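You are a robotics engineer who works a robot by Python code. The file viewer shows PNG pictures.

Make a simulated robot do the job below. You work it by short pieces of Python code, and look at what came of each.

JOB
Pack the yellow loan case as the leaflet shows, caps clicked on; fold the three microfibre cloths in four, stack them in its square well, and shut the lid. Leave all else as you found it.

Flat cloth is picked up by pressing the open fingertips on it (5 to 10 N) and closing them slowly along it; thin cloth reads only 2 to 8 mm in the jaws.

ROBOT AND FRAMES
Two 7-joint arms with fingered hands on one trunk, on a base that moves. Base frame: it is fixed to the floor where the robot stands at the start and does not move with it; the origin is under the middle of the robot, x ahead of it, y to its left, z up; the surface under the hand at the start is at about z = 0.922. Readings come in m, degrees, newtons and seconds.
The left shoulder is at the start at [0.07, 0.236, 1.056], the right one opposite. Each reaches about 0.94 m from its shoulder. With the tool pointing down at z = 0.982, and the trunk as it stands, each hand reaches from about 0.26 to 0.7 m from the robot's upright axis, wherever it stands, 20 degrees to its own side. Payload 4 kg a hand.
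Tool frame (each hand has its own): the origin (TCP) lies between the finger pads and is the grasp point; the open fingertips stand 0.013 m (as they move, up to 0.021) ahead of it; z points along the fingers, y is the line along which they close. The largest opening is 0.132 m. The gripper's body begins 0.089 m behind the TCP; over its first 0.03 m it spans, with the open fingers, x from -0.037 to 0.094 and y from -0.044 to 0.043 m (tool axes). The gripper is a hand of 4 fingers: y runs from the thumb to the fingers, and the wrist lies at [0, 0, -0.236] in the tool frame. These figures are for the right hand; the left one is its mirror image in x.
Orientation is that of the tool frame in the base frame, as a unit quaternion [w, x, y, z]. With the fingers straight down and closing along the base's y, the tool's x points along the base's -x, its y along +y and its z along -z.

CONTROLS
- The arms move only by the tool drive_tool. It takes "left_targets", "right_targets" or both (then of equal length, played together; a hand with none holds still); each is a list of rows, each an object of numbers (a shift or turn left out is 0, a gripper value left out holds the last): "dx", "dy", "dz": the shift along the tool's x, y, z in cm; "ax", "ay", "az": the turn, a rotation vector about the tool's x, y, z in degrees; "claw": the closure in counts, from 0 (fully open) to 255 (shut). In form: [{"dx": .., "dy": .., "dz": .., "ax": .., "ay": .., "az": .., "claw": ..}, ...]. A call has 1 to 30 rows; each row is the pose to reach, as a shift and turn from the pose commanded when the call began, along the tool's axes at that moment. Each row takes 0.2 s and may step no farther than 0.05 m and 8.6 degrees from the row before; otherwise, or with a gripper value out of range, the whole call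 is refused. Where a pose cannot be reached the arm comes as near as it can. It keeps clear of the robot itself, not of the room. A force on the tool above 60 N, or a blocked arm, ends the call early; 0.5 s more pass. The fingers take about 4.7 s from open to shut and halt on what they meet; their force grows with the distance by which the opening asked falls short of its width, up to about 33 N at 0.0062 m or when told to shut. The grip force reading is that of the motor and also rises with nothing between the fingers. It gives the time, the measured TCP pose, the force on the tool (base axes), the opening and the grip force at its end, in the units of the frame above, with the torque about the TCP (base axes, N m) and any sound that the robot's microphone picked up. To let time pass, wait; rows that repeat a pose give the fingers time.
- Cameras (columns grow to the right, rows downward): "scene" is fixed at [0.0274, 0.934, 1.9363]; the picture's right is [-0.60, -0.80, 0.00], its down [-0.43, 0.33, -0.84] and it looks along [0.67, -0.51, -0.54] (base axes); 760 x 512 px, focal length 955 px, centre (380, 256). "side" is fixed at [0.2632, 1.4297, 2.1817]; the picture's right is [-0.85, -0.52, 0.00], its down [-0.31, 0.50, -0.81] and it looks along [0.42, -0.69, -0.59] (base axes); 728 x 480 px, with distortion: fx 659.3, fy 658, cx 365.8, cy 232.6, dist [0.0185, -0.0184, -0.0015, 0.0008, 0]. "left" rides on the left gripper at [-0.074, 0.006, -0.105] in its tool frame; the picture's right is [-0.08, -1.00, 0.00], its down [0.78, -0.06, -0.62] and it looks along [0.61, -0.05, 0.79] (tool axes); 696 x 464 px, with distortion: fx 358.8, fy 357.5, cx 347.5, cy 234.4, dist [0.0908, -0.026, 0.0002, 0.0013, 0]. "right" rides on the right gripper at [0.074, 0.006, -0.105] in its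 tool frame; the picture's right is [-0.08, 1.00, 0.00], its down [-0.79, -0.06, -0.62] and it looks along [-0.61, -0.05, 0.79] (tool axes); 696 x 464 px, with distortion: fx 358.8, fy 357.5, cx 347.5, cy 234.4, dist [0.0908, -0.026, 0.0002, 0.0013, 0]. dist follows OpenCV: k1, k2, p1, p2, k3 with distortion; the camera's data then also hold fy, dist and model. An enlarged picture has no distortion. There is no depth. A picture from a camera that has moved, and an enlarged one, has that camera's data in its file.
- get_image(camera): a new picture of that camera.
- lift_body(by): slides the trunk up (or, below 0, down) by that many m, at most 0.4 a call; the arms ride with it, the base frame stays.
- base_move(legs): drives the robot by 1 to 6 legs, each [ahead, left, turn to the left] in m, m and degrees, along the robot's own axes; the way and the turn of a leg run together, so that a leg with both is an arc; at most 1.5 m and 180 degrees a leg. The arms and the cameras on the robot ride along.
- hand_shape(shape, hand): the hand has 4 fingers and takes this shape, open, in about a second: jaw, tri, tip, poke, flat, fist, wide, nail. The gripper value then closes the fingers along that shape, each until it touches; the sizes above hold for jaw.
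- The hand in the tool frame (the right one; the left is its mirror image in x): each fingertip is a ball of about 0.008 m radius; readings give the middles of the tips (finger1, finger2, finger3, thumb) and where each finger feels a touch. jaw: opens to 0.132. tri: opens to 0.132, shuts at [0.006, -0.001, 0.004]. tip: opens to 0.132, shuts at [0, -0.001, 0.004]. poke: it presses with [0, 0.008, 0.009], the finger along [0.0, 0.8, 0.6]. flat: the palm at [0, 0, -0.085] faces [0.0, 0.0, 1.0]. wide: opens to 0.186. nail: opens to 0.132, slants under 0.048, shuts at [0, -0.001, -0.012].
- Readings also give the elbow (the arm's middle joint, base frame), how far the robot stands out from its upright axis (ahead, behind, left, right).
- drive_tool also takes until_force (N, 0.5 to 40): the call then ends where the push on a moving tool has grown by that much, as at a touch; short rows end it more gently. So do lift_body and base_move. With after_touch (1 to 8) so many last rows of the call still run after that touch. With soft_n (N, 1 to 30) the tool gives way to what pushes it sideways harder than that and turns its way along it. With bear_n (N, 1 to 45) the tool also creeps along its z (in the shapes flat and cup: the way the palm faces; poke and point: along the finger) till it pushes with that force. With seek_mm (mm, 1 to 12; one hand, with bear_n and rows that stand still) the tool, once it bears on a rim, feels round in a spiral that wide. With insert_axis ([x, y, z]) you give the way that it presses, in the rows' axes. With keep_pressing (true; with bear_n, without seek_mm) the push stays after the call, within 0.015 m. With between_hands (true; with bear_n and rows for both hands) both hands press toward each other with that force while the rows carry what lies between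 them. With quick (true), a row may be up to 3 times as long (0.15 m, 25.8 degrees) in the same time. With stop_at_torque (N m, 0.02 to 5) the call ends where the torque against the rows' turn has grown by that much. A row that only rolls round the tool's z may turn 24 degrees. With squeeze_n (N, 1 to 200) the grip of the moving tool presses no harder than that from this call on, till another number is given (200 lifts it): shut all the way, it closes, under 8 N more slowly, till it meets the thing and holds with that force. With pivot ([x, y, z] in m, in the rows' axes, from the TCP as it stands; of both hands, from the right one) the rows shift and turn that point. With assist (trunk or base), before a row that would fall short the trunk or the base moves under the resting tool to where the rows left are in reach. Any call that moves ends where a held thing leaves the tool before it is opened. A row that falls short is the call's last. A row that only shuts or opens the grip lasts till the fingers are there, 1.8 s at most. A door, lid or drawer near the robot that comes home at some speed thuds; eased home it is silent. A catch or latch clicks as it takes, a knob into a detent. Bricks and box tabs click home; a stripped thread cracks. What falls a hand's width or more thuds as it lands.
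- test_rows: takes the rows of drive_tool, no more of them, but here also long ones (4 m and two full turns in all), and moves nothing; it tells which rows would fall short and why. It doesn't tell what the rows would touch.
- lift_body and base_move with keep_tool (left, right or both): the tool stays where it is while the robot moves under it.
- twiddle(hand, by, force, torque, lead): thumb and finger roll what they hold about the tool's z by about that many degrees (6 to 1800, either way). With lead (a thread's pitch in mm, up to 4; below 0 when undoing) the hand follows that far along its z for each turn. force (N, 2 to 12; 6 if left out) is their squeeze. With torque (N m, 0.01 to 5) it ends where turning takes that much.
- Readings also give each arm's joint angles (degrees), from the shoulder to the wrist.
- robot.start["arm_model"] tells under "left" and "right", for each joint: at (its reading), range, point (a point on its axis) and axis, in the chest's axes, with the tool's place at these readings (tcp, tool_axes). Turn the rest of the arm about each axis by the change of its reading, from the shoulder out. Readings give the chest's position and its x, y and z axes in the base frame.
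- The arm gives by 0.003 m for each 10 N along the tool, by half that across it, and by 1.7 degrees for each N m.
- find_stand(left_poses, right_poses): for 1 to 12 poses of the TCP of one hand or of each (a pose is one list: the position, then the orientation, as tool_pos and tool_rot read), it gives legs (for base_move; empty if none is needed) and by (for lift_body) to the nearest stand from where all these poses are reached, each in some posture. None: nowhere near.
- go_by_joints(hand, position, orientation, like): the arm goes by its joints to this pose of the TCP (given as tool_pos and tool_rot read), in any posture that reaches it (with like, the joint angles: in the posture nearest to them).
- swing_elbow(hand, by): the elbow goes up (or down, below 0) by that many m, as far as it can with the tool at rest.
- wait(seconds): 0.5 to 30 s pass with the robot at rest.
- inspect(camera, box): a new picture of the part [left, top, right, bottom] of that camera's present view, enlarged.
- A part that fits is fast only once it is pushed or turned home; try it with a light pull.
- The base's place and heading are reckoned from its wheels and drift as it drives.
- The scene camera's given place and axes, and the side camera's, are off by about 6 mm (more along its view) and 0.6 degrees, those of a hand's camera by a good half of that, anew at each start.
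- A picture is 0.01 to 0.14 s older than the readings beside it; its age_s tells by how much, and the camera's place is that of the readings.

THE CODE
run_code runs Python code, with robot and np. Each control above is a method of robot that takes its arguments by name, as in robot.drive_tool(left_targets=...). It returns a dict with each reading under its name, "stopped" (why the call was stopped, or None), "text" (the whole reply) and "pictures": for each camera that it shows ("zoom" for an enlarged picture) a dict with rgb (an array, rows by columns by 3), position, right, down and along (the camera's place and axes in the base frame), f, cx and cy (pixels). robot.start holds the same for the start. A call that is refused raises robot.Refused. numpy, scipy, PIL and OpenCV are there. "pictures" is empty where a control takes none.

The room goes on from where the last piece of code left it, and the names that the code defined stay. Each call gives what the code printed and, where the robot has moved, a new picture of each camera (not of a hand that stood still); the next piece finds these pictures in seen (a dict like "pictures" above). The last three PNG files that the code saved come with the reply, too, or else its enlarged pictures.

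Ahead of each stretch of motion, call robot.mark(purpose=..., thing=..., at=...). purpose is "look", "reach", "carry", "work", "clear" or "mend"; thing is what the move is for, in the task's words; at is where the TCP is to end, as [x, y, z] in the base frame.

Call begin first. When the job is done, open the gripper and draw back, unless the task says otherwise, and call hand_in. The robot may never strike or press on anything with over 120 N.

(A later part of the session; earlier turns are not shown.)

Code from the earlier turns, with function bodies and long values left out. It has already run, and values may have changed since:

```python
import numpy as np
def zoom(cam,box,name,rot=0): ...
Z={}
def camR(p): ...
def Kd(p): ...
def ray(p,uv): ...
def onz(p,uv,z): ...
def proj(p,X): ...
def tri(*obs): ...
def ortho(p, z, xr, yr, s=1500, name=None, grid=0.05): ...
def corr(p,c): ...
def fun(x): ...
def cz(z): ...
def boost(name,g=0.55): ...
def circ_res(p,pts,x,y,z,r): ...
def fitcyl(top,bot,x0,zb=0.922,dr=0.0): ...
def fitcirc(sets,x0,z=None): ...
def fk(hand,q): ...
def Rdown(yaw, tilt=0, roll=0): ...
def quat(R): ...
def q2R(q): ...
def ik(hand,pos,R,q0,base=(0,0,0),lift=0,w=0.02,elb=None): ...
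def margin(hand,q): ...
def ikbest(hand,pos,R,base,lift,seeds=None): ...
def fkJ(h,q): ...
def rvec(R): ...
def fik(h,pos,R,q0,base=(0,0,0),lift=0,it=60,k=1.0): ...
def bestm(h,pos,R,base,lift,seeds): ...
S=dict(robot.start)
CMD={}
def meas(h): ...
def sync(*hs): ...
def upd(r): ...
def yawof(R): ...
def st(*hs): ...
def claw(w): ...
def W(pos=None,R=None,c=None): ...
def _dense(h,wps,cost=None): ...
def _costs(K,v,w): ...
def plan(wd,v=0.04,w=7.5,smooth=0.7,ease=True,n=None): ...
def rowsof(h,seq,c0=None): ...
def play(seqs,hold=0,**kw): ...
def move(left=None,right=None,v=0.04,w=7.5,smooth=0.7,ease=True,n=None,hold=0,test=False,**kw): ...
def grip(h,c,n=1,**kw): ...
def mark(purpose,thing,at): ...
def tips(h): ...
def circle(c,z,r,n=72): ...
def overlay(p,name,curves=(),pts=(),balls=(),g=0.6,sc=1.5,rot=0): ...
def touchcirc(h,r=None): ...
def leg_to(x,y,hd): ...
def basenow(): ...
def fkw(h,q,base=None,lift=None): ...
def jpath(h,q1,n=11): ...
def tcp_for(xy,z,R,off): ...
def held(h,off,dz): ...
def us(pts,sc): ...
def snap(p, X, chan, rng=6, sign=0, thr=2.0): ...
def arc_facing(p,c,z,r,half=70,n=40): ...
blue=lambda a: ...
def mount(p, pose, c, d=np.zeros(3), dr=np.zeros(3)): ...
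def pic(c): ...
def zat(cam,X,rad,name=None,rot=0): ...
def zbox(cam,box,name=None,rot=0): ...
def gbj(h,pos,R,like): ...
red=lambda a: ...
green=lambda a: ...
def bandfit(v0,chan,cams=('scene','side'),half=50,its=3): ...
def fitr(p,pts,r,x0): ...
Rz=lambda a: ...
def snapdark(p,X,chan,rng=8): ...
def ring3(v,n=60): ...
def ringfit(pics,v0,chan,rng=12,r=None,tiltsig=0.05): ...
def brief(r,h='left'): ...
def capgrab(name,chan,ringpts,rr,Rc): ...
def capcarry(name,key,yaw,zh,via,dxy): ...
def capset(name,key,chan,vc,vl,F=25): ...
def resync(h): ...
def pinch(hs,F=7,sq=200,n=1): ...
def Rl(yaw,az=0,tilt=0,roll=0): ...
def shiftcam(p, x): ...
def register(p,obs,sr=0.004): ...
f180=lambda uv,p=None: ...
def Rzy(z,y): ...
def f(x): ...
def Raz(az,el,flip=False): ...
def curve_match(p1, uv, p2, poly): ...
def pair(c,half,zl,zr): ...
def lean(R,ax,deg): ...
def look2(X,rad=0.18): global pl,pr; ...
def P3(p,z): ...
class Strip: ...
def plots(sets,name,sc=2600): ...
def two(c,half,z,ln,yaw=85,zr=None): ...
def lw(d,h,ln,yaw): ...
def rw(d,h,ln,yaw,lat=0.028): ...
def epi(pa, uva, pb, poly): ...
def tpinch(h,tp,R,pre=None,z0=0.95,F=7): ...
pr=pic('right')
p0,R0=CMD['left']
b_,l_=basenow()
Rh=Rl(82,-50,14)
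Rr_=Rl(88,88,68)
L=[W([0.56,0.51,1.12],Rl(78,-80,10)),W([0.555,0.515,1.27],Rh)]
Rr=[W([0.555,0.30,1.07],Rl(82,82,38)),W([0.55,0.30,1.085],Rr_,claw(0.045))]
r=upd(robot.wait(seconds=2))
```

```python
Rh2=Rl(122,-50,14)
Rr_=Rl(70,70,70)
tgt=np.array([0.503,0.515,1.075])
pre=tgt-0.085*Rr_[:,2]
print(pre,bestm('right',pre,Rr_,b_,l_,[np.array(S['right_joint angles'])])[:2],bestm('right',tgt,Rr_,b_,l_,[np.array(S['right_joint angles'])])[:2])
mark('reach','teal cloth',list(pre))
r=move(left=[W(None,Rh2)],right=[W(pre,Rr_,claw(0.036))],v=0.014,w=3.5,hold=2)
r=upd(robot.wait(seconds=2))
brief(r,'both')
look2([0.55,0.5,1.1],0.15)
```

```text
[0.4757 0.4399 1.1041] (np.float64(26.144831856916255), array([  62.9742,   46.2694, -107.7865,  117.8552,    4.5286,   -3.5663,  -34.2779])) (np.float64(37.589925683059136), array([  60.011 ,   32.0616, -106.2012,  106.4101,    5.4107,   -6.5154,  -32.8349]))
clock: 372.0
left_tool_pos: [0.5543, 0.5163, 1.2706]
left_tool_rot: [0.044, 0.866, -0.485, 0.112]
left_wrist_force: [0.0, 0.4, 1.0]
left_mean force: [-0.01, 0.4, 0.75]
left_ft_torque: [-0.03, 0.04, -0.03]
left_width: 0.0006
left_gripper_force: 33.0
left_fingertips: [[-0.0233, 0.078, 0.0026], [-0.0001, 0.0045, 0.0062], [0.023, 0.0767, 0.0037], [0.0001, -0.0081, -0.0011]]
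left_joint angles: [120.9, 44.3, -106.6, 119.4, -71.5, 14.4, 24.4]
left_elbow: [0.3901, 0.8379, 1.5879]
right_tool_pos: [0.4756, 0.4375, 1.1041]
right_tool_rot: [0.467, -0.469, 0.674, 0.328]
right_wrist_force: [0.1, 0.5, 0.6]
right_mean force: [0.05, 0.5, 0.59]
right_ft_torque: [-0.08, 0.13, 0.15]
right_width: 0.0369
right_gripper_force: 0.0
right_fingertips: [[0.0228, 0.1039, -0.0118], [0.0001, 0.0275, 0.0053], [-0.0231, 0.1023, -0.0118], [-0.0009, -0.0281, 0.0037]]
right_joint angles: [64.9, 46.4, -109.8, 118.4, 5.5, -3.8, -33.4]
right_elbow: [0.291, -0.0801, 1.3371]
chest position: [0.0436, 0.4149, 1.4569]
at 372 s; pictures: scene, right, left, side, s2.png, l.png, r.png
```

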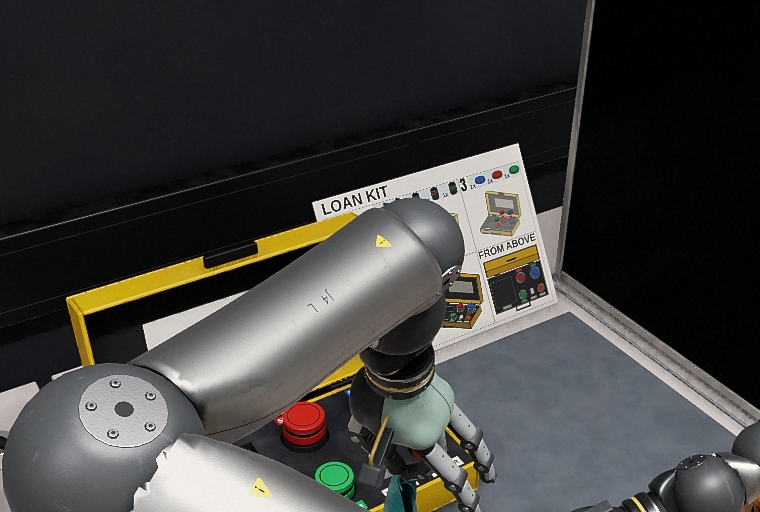

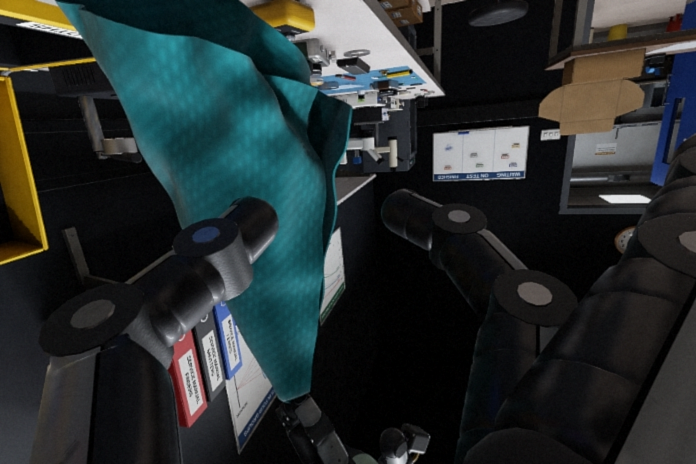

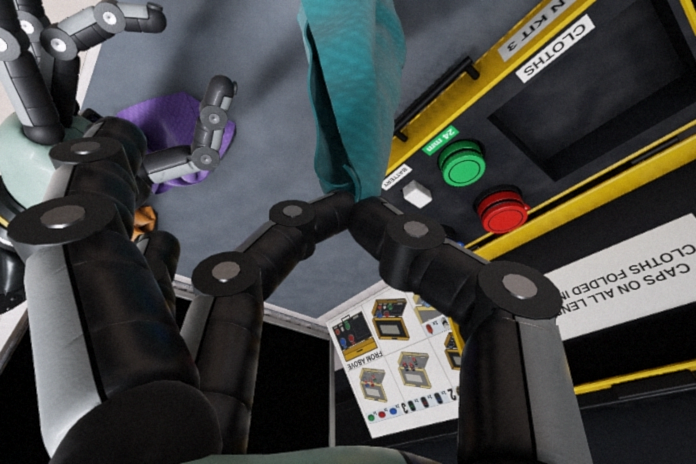

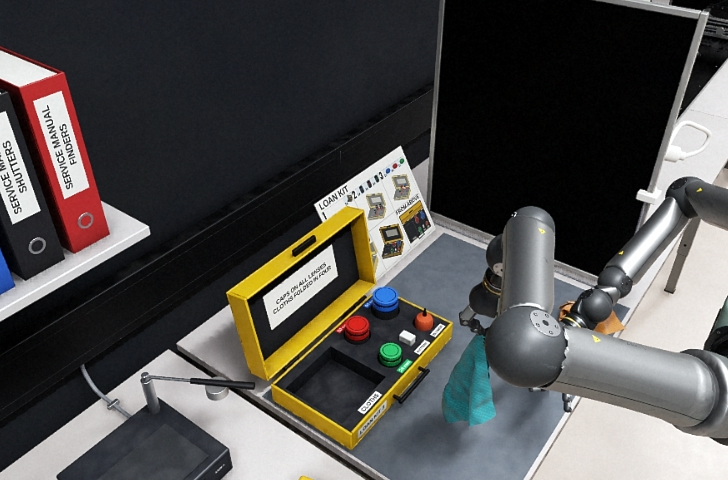

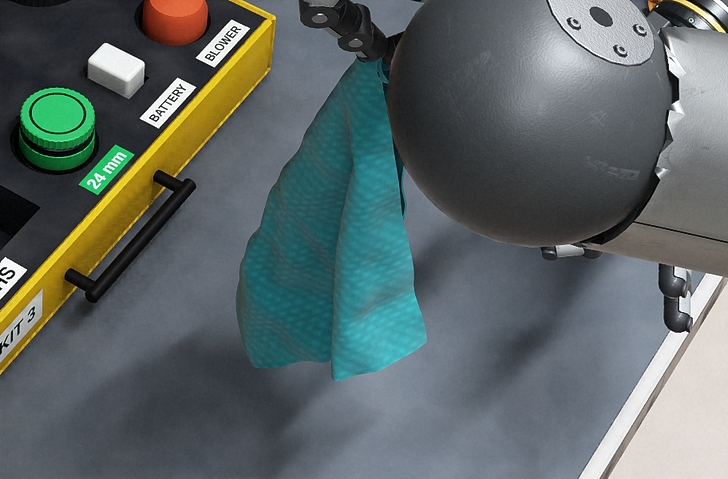

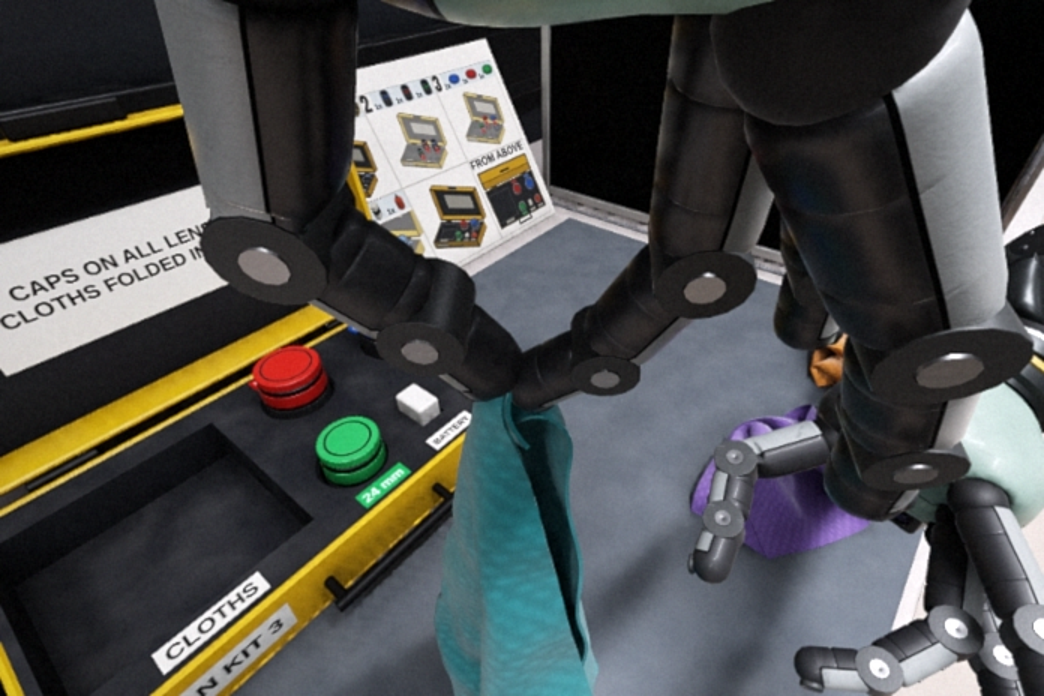

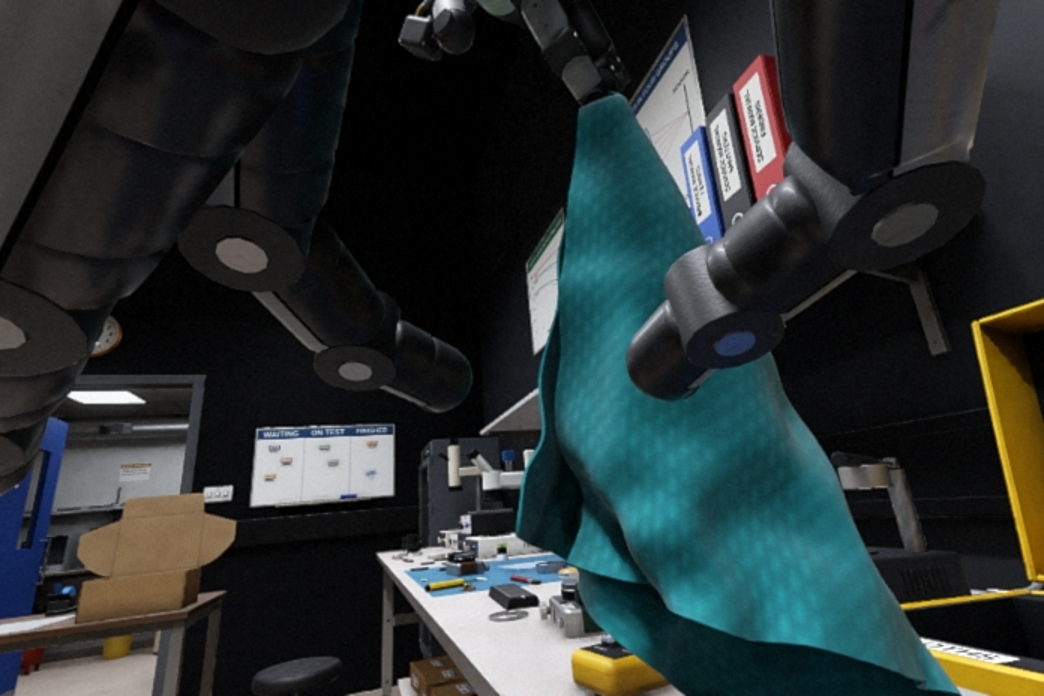

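```python
Z['r1']=zbox('right',[250,40,430,200],'r.png',180)
Z['s1']=zat('side',np.array([0.53,0.52,1.06]),0.07,'s1.png')
Z['l1']=zbox('left',[260,0,420,120],'l.png',180)
print(tri((pr,(352,106)),(Z['s2'],(427,342))))
```

```text
(array([0.4969, 0.5208, 1.0618]), array([0.0012, 0.0012]))
at 372 s; pictures: r.png, s1.png, l.png
```

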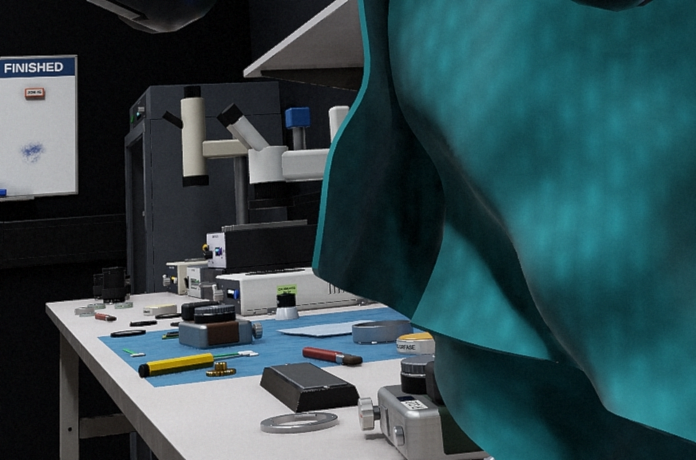

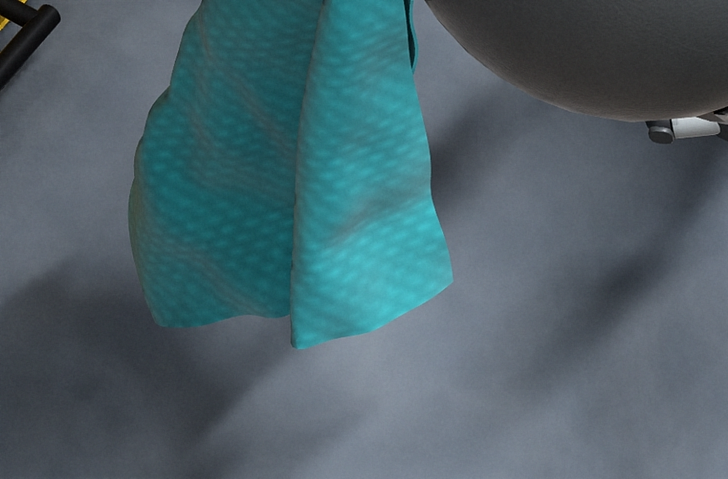

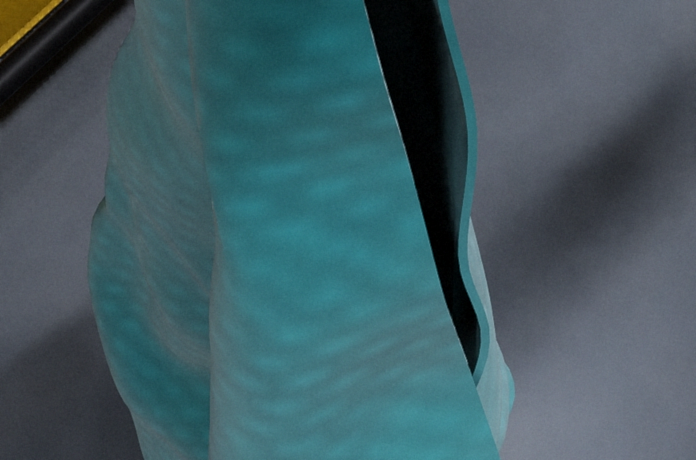

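```python
Cc,_=tri((Z['r1'],f180((313,271))),(Z['s1'],(452,282))); print(Cc,_)
P0=np.array([0.556,0.516,1.265]); L0=np.linalg.norm(Cc-P0)
def back(p,uv,f):
    best=min((abs(f(onz(p,uv,z))),z) for z in np.arange(1.0,1.15,0.0005)); return onz(p,uv,best[1])
for uv in [(410,308),(375,330),(295,348)]:
    X=back(Z['s1'],uv,lambda X:np.linalg.norm(X-P0)-np.hypot(L0,np.linalg.norm(X-Cc))); print(X,np.degrees(np.arctan2(*(X-Cc)[1::-1])), f180(proj(Z['r1'],X)) if True else '')
for uv in [(432,195),(420,110)]:
    print(epi(Z['r1'],(328,160),Z['s1'],[(0,0),(1,1)]) if False else '',end='')
o=Z['r1']['position']; 
for z in (1.045,1.05,1.055,1.06): X=onz(Z['r1'],f180((412,320)),z); print('B',X,np.linalg.norm(X-P0))
```

```text
[0.4972 0.5211 1.0622] [0.0012 0.0012]
[0.5046 0.5386 1.0605] 66.97953617357689 (np.float64(311.44807024686577), np.float64(279.6704040249239))
[0.5117 0.5525 1.059 ] 65.26074570812463 (np.float64(319.06927136695657), np.float64(283.55606330149027))
[0.5337 0.5695 1.053 ] 52.94812211630828 (np.float64(381.007111572812), np.float64(301.33128432567696))
B [0.5592 0.606  1.045 ] 0.23772258708437108
B [0.531 0.548 1.05 ] 0.21880613968341991
B [0.5029 0.4901 1.055 ] 0.21816567682756252
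B [0.4747 0.4321 1.06  ] 0.23595007047570665
at 372 s; pictures: none, as the robot has not moved
```

```python
import inspect as _ins
print(meas('left')); print(meas('right'))
look2(np.array([0.505,0.53,1.08]),0.12)
```

```text
(array([0.5543, 0.5163, 1.2706]), array([[ 0.5043, -0.8502,  0.1514],
       [-0.8304, -0.5255, -0.1849],
       [ 0.2367, -0.0324, -0.971 ]]))
(array([0.4756, 0.4375, 1.1041]), array([[-0.1238, -0.9386,  0.3219],
       [-0.3259,  0.3449,  0.8803],
       [-0.9373,  0.0041, -0.3486]]))
at 372 s; pictures: s2.png, l.png, r.png
```

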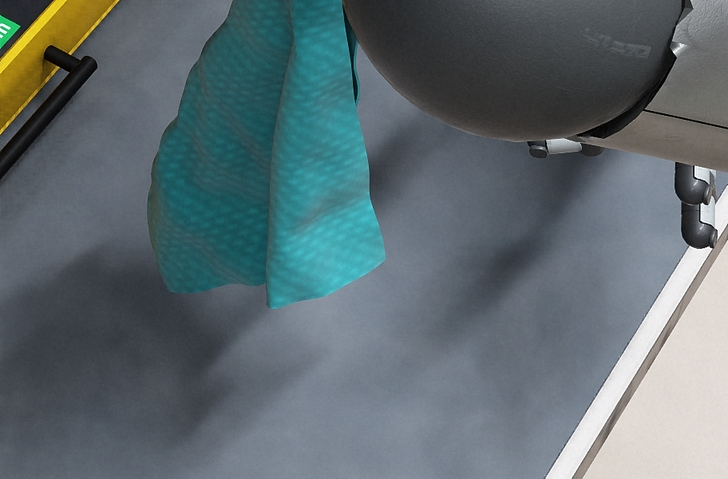

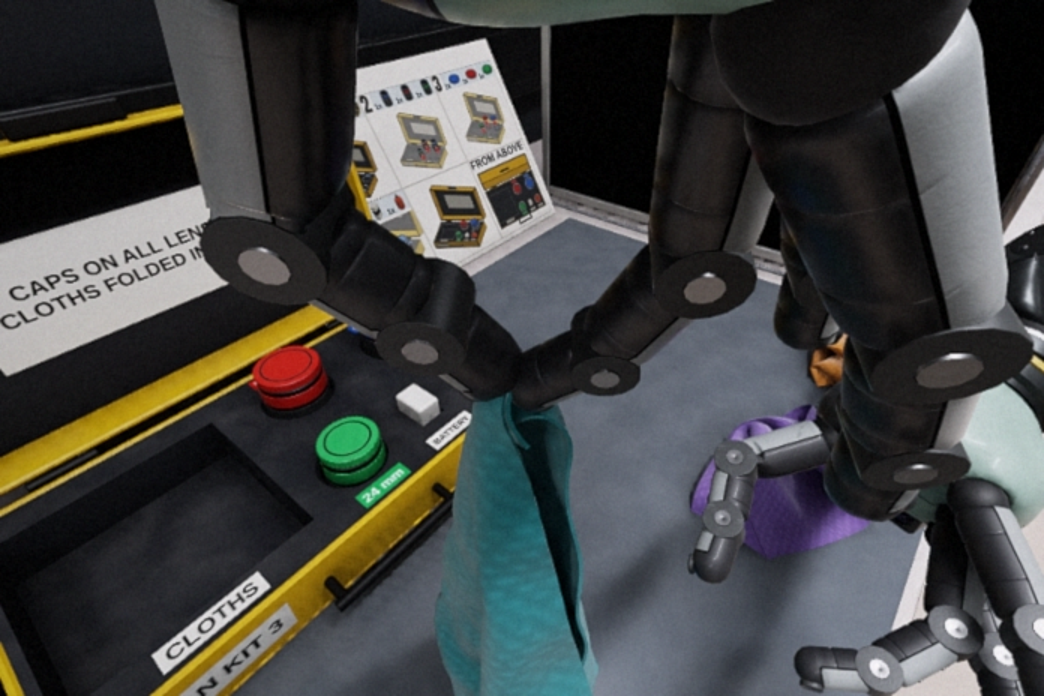

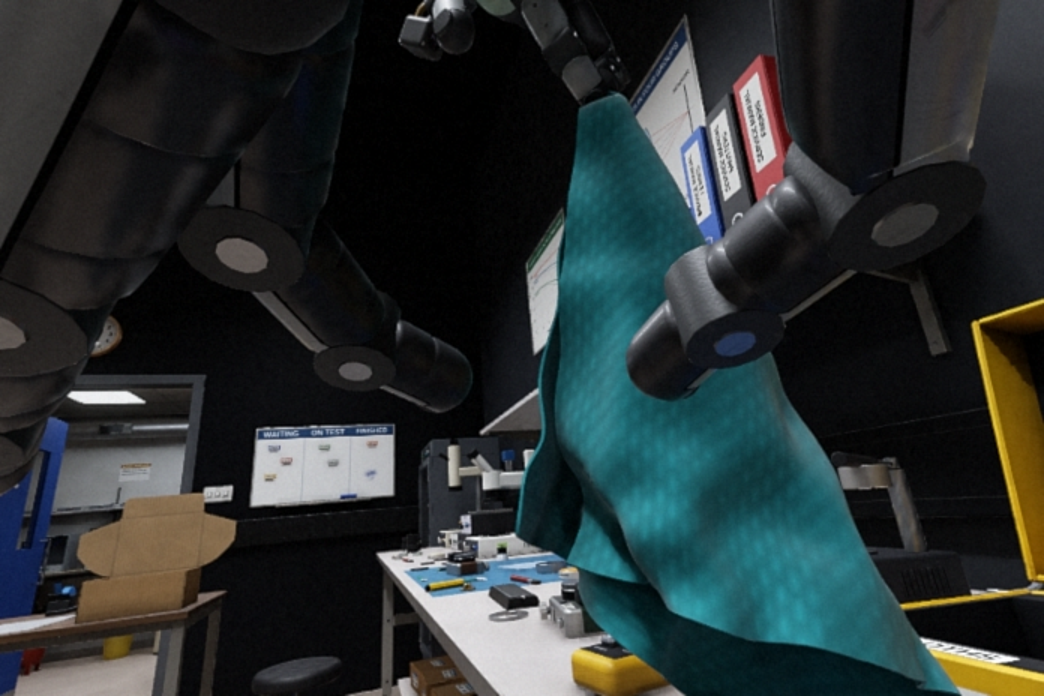

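```python
import os
print(os.getcwd())
C=np.array([0.497,0.521,1.062])
zat('right',np.array([0.508,0.535,1.068]),0.05,'a.png',180)
zat('scene',np.array([0.52,0.54,1.07]),0.12,'b.png')
zat('left',np.array([0.515,0.535,1.07]),0.06,'c.png',180)
```

```text
/workdir/runs/start0
Traceback (most recent call last):
  File "code176", line 5, in <module>
    zat('scene',np.array([0.52,0.54,1.07]),0.12,'b.png')
    ~~~^^^^^^^^^^^^^^^^^^^^^^^^^^^^^^^^^^^^^^^^^^^^^^^^^
  File "code34", line 9, in zat
    return zbox(cam,box,name,rot)
  File "code34", line 11, in zbox
    z=robot.inspect(camera=cam,box=[int(round(b)) for b in box])['pictures']['zoom']
      ~~~~~~~~~~~~~^^^^^^^^^^^^^^^^^^^^^^^^^^^^^^^^^^^^^^^^^^^^^
Refused: 529 is not a number from 0 to 512
at 372 s; pictures: a.png
```

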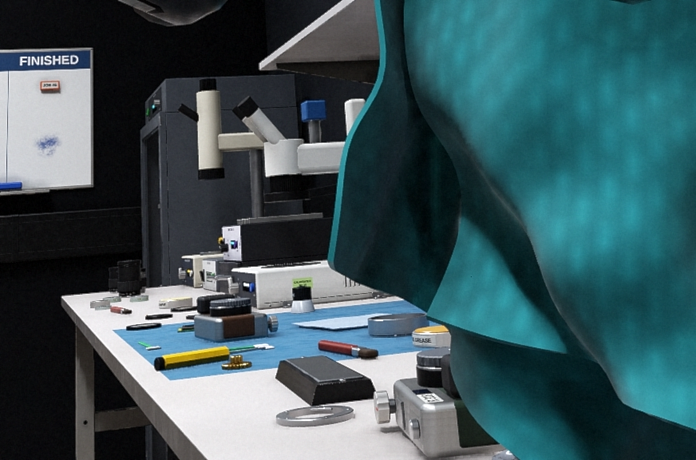

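```python
R=Rl(70,70,70)
tp=np.array([0.503,0.535,1.076])+0.004*R[:,1]
mark('reach','teal microfibre cloth',tp)
r=move(right=[W(tp-0.04*R[:,2],R,claw(0.018)),W(tp,R,claw(0.018))],v=0.025)
brief(r,'both'); print(tips('right'))
look2(tp,0.08)
zat('right',tp,0.04,'a.png',180)
```

```text
clock: 373.6
left_tool_pos: [0.5547, 0.5172, 1.2704]
left_tool_rot: [0.044, 0.866, -0.485, 0.112]
left_wrist_force: [-0.1, 0.3, 0.5]
left_ft_torque: [-0.01, -0.01, -0.03]
left_width: 0.0006
left_gripper_force: 32.8
left_fingertips: [[-0.0233, 0.078, 0.0026], [-0.0001, 0.0045, 0.0062], [0.023, 0.0767, 0.0037], [0.0001, -0.0081, -0.0011]]
left_joint angles: [120.9, 44.3, -106.6, 119.4, -71.6, 14.4, 24.4]
left_elbow: [0.3901, 0.8379, 1.5879]
right_tool_pos: [0.4996, 0.5346, 1.0756]
right_tool_rot: [0.467, -0.468, 0.675, 0.328]
right_wrist_force: [-0.2, 0.6, 0.8]
right_ft_torque: [-0.13, 0.13, 0.1]
right_width: 0.018
right_gripper_force: 0.1
right_fingertips: [[0.0236, 0.1007, -0.0102], [0.0004, 0.016, 0.0051], [-0.0233, 0.1032, -0.0117], [0.0002, -0.0197, 0.0039]]
right_joint angles: [61.0, 29.3, -107.4, 106.3, 6.4, -9.2, -31.6]
right_elbow: [0.3411, 0.0019, 1.295]
chest position: [0.044, 0.4158, 1.4568]
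[[0.3989 0.5529 1.0576]
 [0.4862 0.5445 1.0735]
 [0.402  0.5677 1.1021]
 [0.5193 0.5311 1.0739]]
at 374 s; pictures: scene, right, side, l.png, r.png, a.png
```

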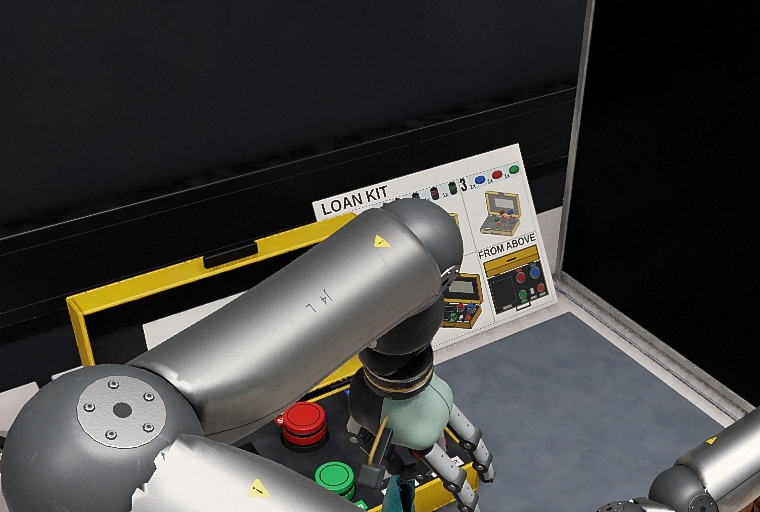

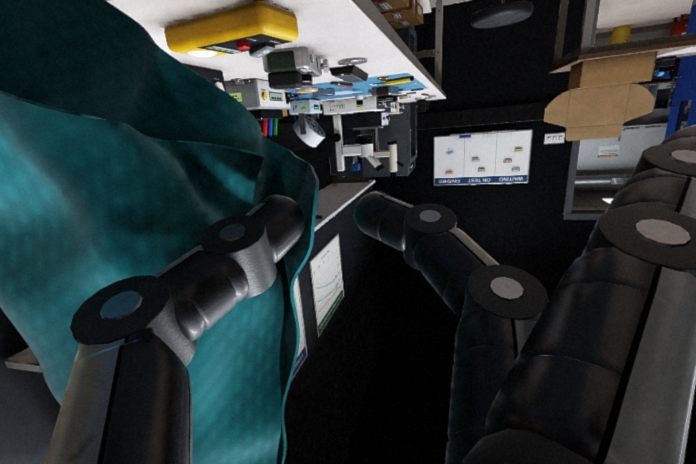

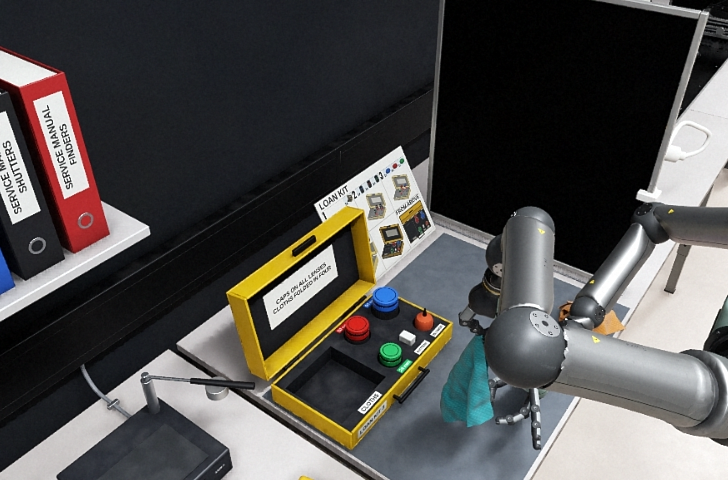

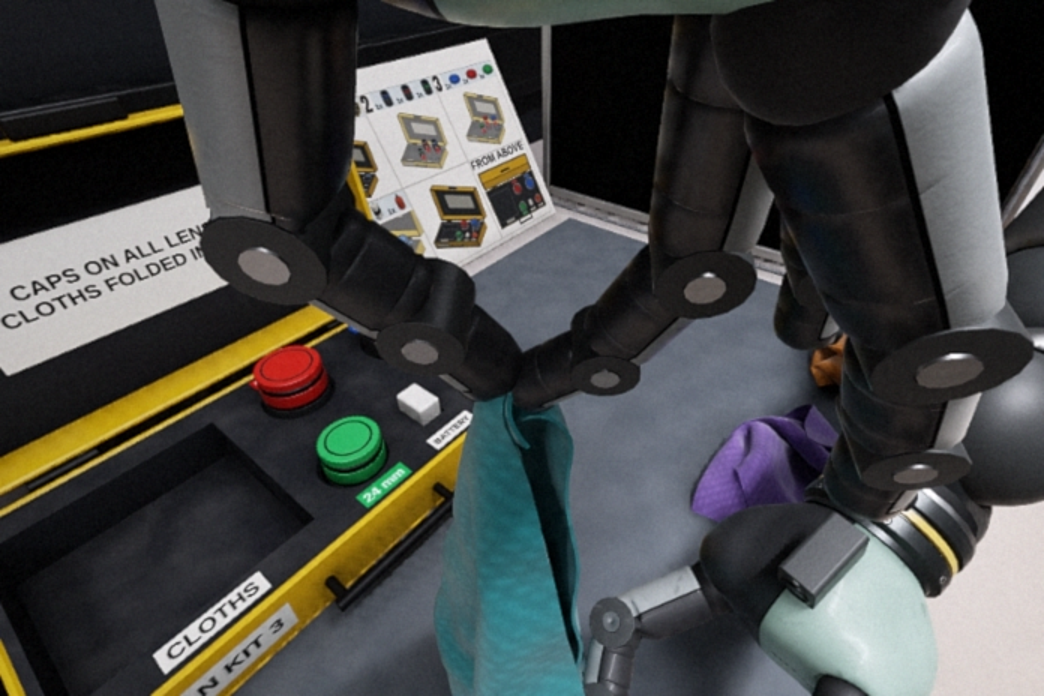

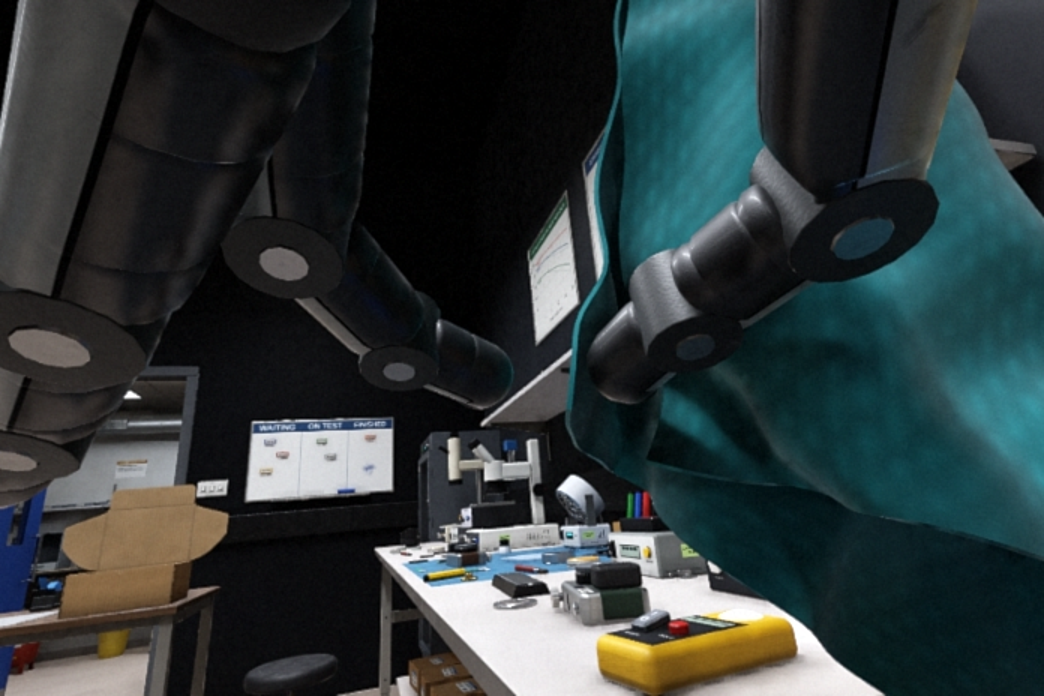

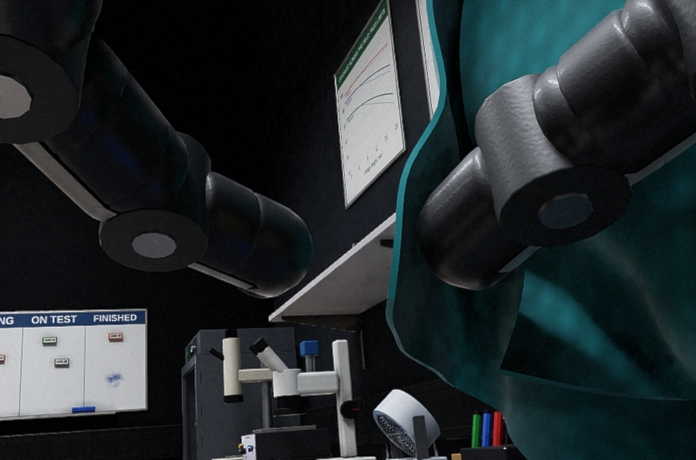

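```python
r=grip('right',255)
brief(r,'right')
look2(tp,0.08)
zat('right',tp,0.04,'a.png',180)
```

```text
clock: 376.2
right_tool_pos: [0.4997, 0.534, 1.0756]
right_tool_rot: [0.467, -0.468, 0.675, 0.328]
right_wrist_force: [-0.2, 0.7, 0.7]
right_mean force: [-0.07, 0.65, 0.76]
right_ft_torque: [-0.13, 0.11, 0.08]
right_width: 0.0
right_gripper_force: 33.2
right_fingertips: [[0.0224, 0.0932, -0.0038], [-0.0007, 0.007, 0.0066], [-0.0233, 0.0937, -0.0044], [-0.0004, -0.0053, 0.0027]]
right_joint angles: [61.0, 29.4, -107.4, 106.4, 6.4, -9.2, -31.6]
right_elbow: [0.3411, 0.0019, 1.295]
chest position: [0.0439, 0.4156, 1.4568]
at 377 s; pictures: scene, right, side, l.png, r.png, a.png
```

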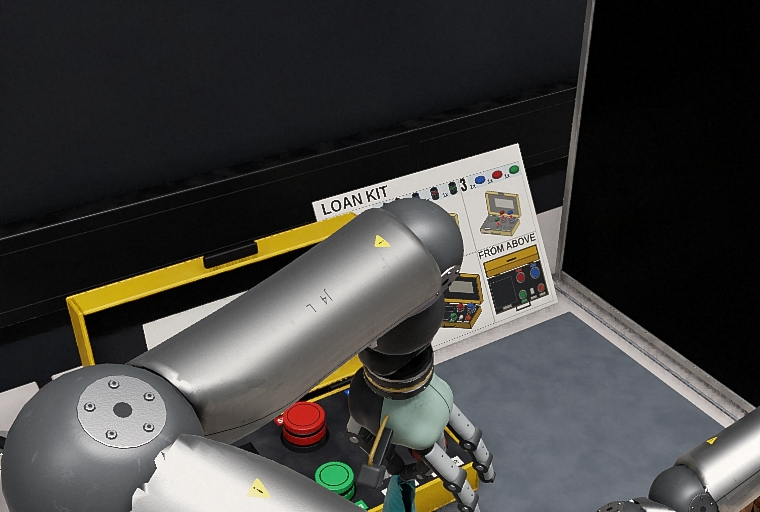

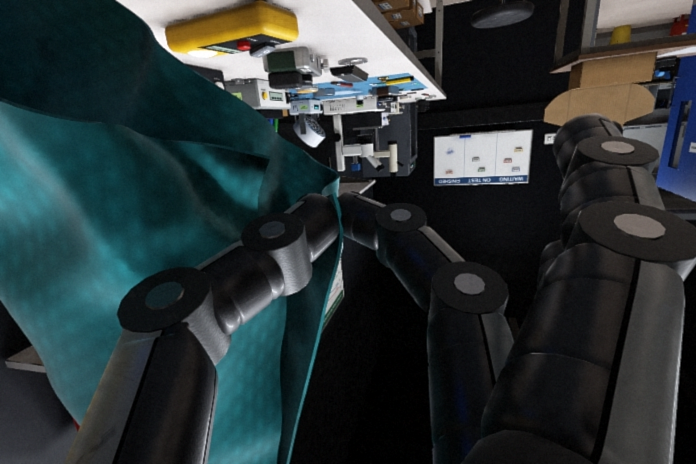

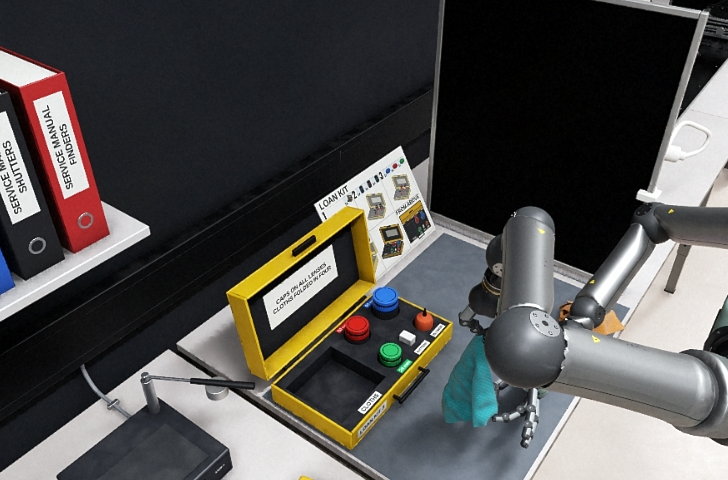

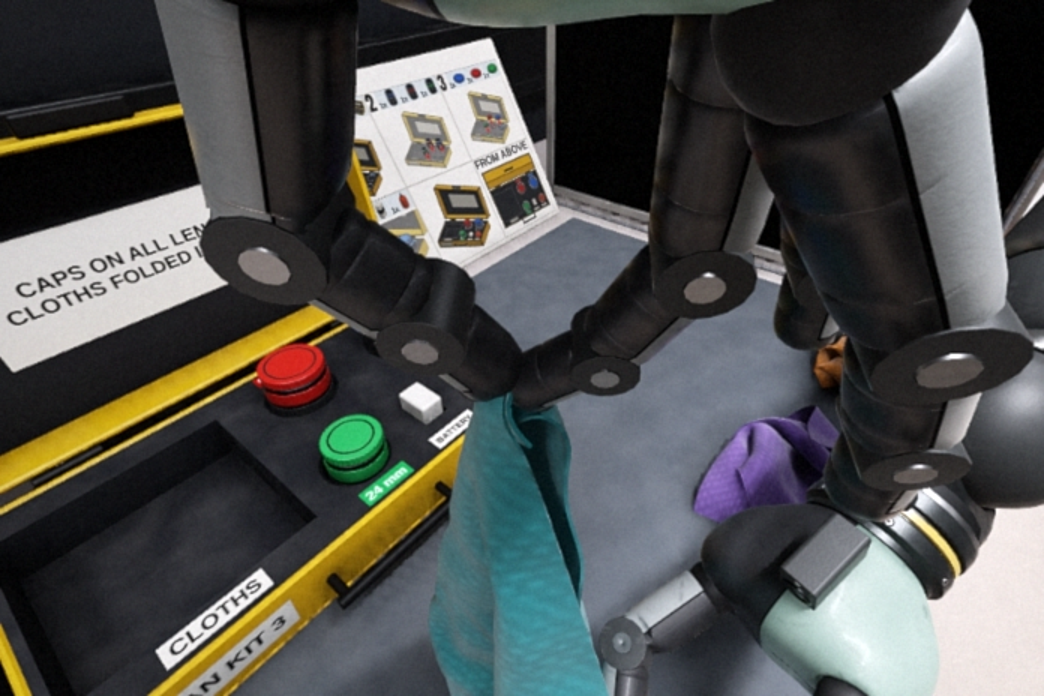

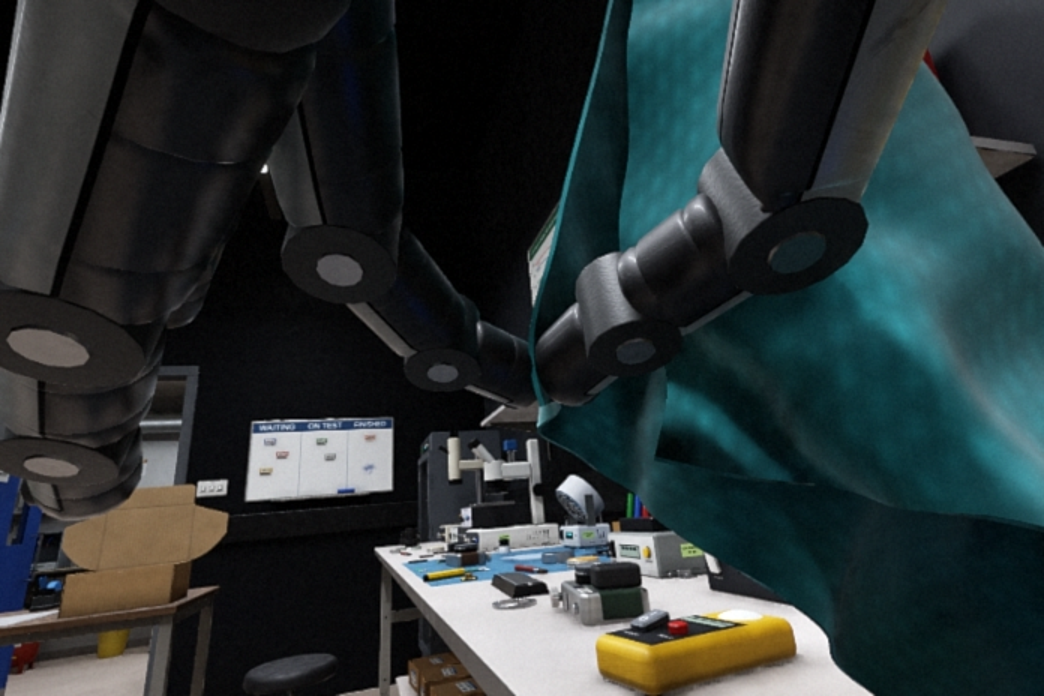

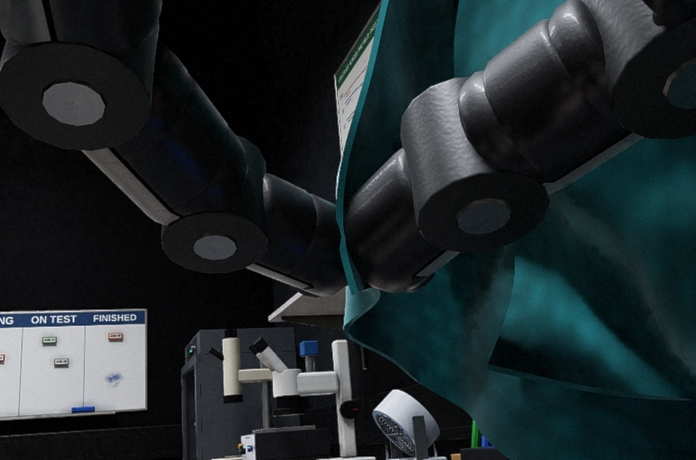

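```python
pL,RL=meas('left')
zat('left',pL+np.array([0,0,-0.025]),0.04,'a.png',180)
zat('left',pL+np.array([-0.02,0,-0.09]),0.09,'b.png',180)
print(tips('left'))
```

```text
[[0.4773 0.4945 1.26  ]
 [0.5519 0.5138 1.2643]
 [0.5023 0.4567 1.2699]
 [0.5615 0.5217 1.2718]]
at 377 s; pictures: a.png, b.png
```

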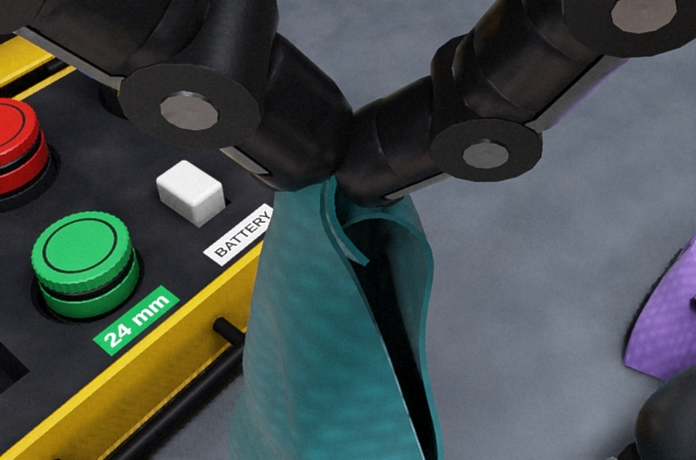

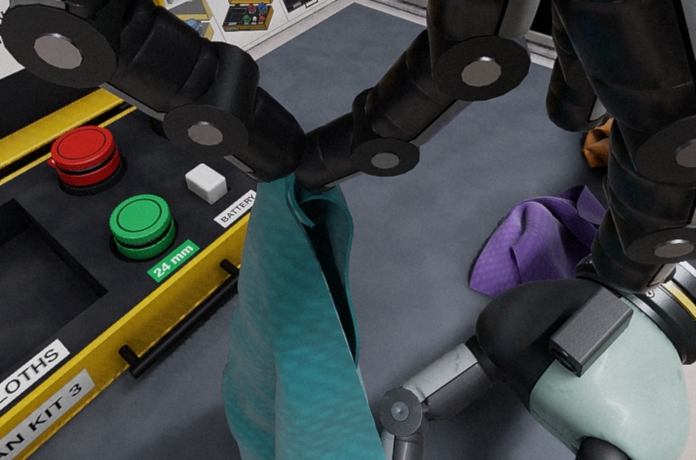

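```python
np.set_printoptions(precision=3,suppress=True)
a,b=two((0.41,0.482),0.1,1.155,16)
print(a); print(b)
a,b=two((0.655,0.465),0.1,0.962,0)
print(a); print(b)
print(Rl(-5,-60,15))
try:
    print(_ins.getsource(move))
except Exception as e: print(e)
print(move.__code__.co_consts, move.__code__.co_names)
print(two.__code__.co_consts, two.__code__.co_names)
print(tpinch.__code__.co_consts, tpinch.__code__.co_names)
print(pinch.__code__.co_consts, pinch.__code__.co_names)
```

```text
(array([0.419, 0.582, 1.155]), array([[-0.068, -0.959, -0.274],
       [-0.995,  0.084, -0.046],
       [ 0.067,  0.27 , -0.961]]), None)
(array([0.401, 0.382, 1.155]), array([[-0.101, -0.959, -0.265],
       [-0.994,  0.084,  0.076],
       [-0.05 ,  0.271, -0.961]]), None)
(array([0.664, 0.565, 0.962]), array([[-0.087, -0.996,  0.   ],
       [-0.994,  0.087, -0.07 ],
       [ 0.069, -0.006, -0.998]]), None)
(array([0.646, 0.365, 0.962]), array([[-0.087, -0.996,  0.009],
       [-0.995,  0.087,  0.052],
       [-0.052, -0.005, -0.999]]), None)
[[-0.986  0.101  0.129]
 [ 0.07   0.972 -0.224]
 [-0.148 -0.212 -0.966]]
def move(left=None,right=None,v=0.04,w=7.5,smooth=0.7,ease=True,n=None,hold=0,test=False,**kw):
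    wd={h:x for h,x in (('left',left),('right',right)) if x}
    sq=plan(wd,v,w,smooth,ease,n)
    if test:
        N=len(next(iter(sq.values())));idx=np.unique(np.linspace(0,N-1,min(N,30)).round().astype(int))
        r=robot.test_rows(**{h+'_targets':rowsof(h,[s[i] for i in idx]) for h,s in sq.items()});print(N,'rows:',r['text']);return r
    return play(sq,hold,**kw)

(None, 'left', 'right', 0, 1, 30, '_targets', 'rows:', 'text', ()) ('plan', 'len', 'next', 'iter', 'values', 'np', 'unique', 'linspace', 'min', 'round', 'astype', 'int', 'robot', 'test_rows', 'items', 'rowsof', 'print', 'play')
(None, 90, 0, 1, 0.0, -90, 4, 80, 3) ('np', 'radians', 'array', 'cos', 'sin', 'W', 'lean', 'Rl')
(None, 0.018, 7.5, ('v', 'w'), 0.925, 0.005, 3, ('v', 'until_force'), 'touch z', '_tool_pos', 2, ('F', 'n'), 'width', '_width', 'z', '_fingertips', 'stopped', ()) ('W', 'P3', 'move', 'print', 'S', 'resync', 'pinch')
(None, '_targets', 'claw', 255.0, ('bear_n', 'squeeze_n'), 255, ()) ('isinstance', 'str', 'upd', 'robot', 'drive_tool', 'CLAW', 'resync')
at 377 s; pictures: none, as the robot has not moved
```

```python
def two2(c,half,z,ln,yl=-5,yr=85,yaw=85,zr=None,ol=4,orr=3):
    a_=np.radians(yaw-90); f=np.array([np.cos(a_),np.sin(a_),0]); g=np.array([-f[1],f[0],0]); c=np.array([c[0],c[1],0.])
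    return W(c+g*half+[0,0,z],lean(Rl(yl,-90,ol),g,ln)),W(c-g*half+[0,0,z if zr is None else zr],lean(Rl(yr,80,orr),g,ln))
e=two2((0.44,0.48),0.092,1.20,12)
Lp=[W([0.52,0.55,1.26],Rl(78,-60,12)),W([0.48,0.57,1.235],Rl(35,-100,10)),e[0]]
Rp=[W([0.495,0.47,1.11],Rl(74,75,50)),W([0.465,0.41,1.165],Rl(80,90,26)),e[1]]
move(left=Lp,right=Rp,v=0.025,test=True)
path=[two2((0.365,0.486),0.092,1.15,18),two2((0.365,0.486),0.092,1.10,16),two2((0.455,0.48),0.092,1.035,6),two2((0.57,0.472),0.092,0.985,0),two2((0.655,0.465),0.092,0.962,0)]
move(left=Lp+[p[0] for p in path],right=Rp+[p[1] for p in path],v=0.025,test=True)
```

```text
19 rows: every row is in reach
left fingertips at the last pose, as now bent (base frame): [[0.476, 0.648, 1.187], [0.447, 0.578, 1.194], [0.43, 0.651, 1.196], [0.447, 0.565, 1.202]]
right fingertips at the last pose, as now bent (base frame): [[0.353, 0.371, 1.211], [0.424, 0.388, 1.196], [0.352, 0.417, 1.218], [0.436, 0.386, 1.196]]
38 rows: every row is in reach
left fingertips at the last pose, as now bent (base frame): [[0.693, 0.633, 0.954], [0.663, 0.562, 0.956], [0.647, 0.636, 0.953], [0.662, 0.55, 0.964]]
right fingertips at the last pose, as now bent (base frame): [[0.567, 0.355, 0.957], [0.64, 0.371, 0.956], [0.565, 0.401, 0.962], [0.652, 0.37, 0.959]]
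at 377 s; pictures: scene, side
```

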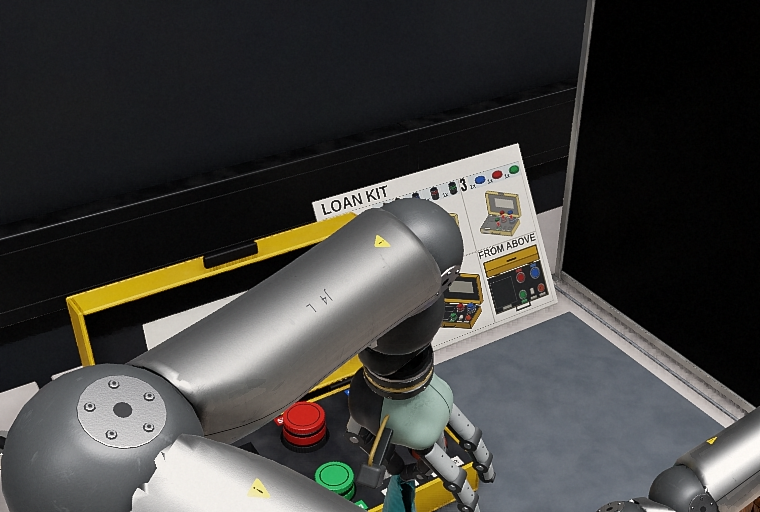

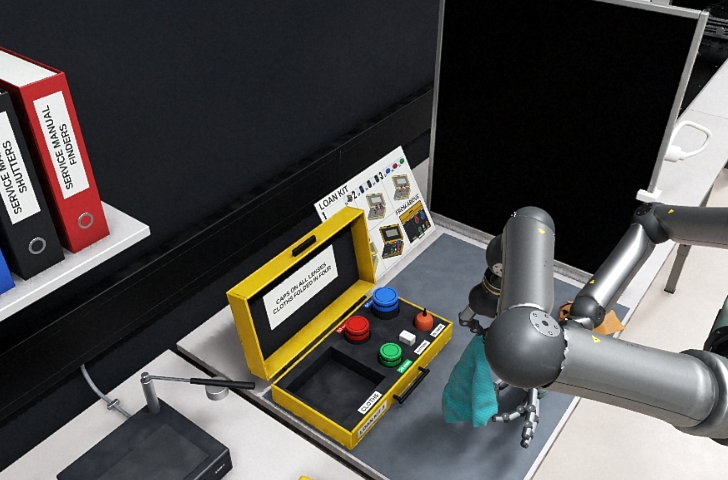

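```python
mark('work','teal microfibre cloth',e[1][0])
r=move(left=Lp,right=Rp,v=0.025)
brief(r,'both')
look2(np.array([0.44,0.48,1.1]),0.2)
```

```text
clock: 382.1
left_tool_pos: [0.4478, 0.5726, 1.2009]
left_tool_rot: [-0.105, 0.04, 0.993, -0.03]
left_wrist_force: [0.2, -0.8, 0.4]
left_ft_torque: [0.04, 0.05, 0.03]
left_width: 0.0003
left_gripper_force: 32.8
left_fingertips: [[-0.0233, 0.078, 0.0026], [-0.0001, 0.0045, 0.0062], [0.023, 0.0767, 0.0037], [0.0006, -0.0069, -0.0008]]
left_joint angles: [120.9, 45.1, -118.4, 125.2, -71.5, 26.5, -101.3]
left_elbow: [0.39, 0.844, 1.5811]
right_tool_pos: [0.4327, 0.3871, 1.2004]
right_tool_rot: [-0.051, -0.669, 0.736, 0.094]
right_wrist_force: [0.2, 1.1, -0.4]
right_ft_torque: [-0.11, 0.04, 0.04]
right_width: 0.0
right_gripper_force: 33.3
right_fingertips: [[0.0232, 0.0772, 0.0037], [-0.0007, 0.007, 0.0066], [-0.0228, 0.0779, 0.004], [-0.0004, -0.0053, 0.0027]]
right_joint angles: [111.0, 12.7, -104.6, 109.2, -69.4, 27.5, 7.4]
right_elbow: [0.4031, 0.094, 1.5741]
chest position: [0.044, 0.4161, 1.4571]
at 382 s; pictures: scene, right, left, side, s2.png, l.png, r.png
```

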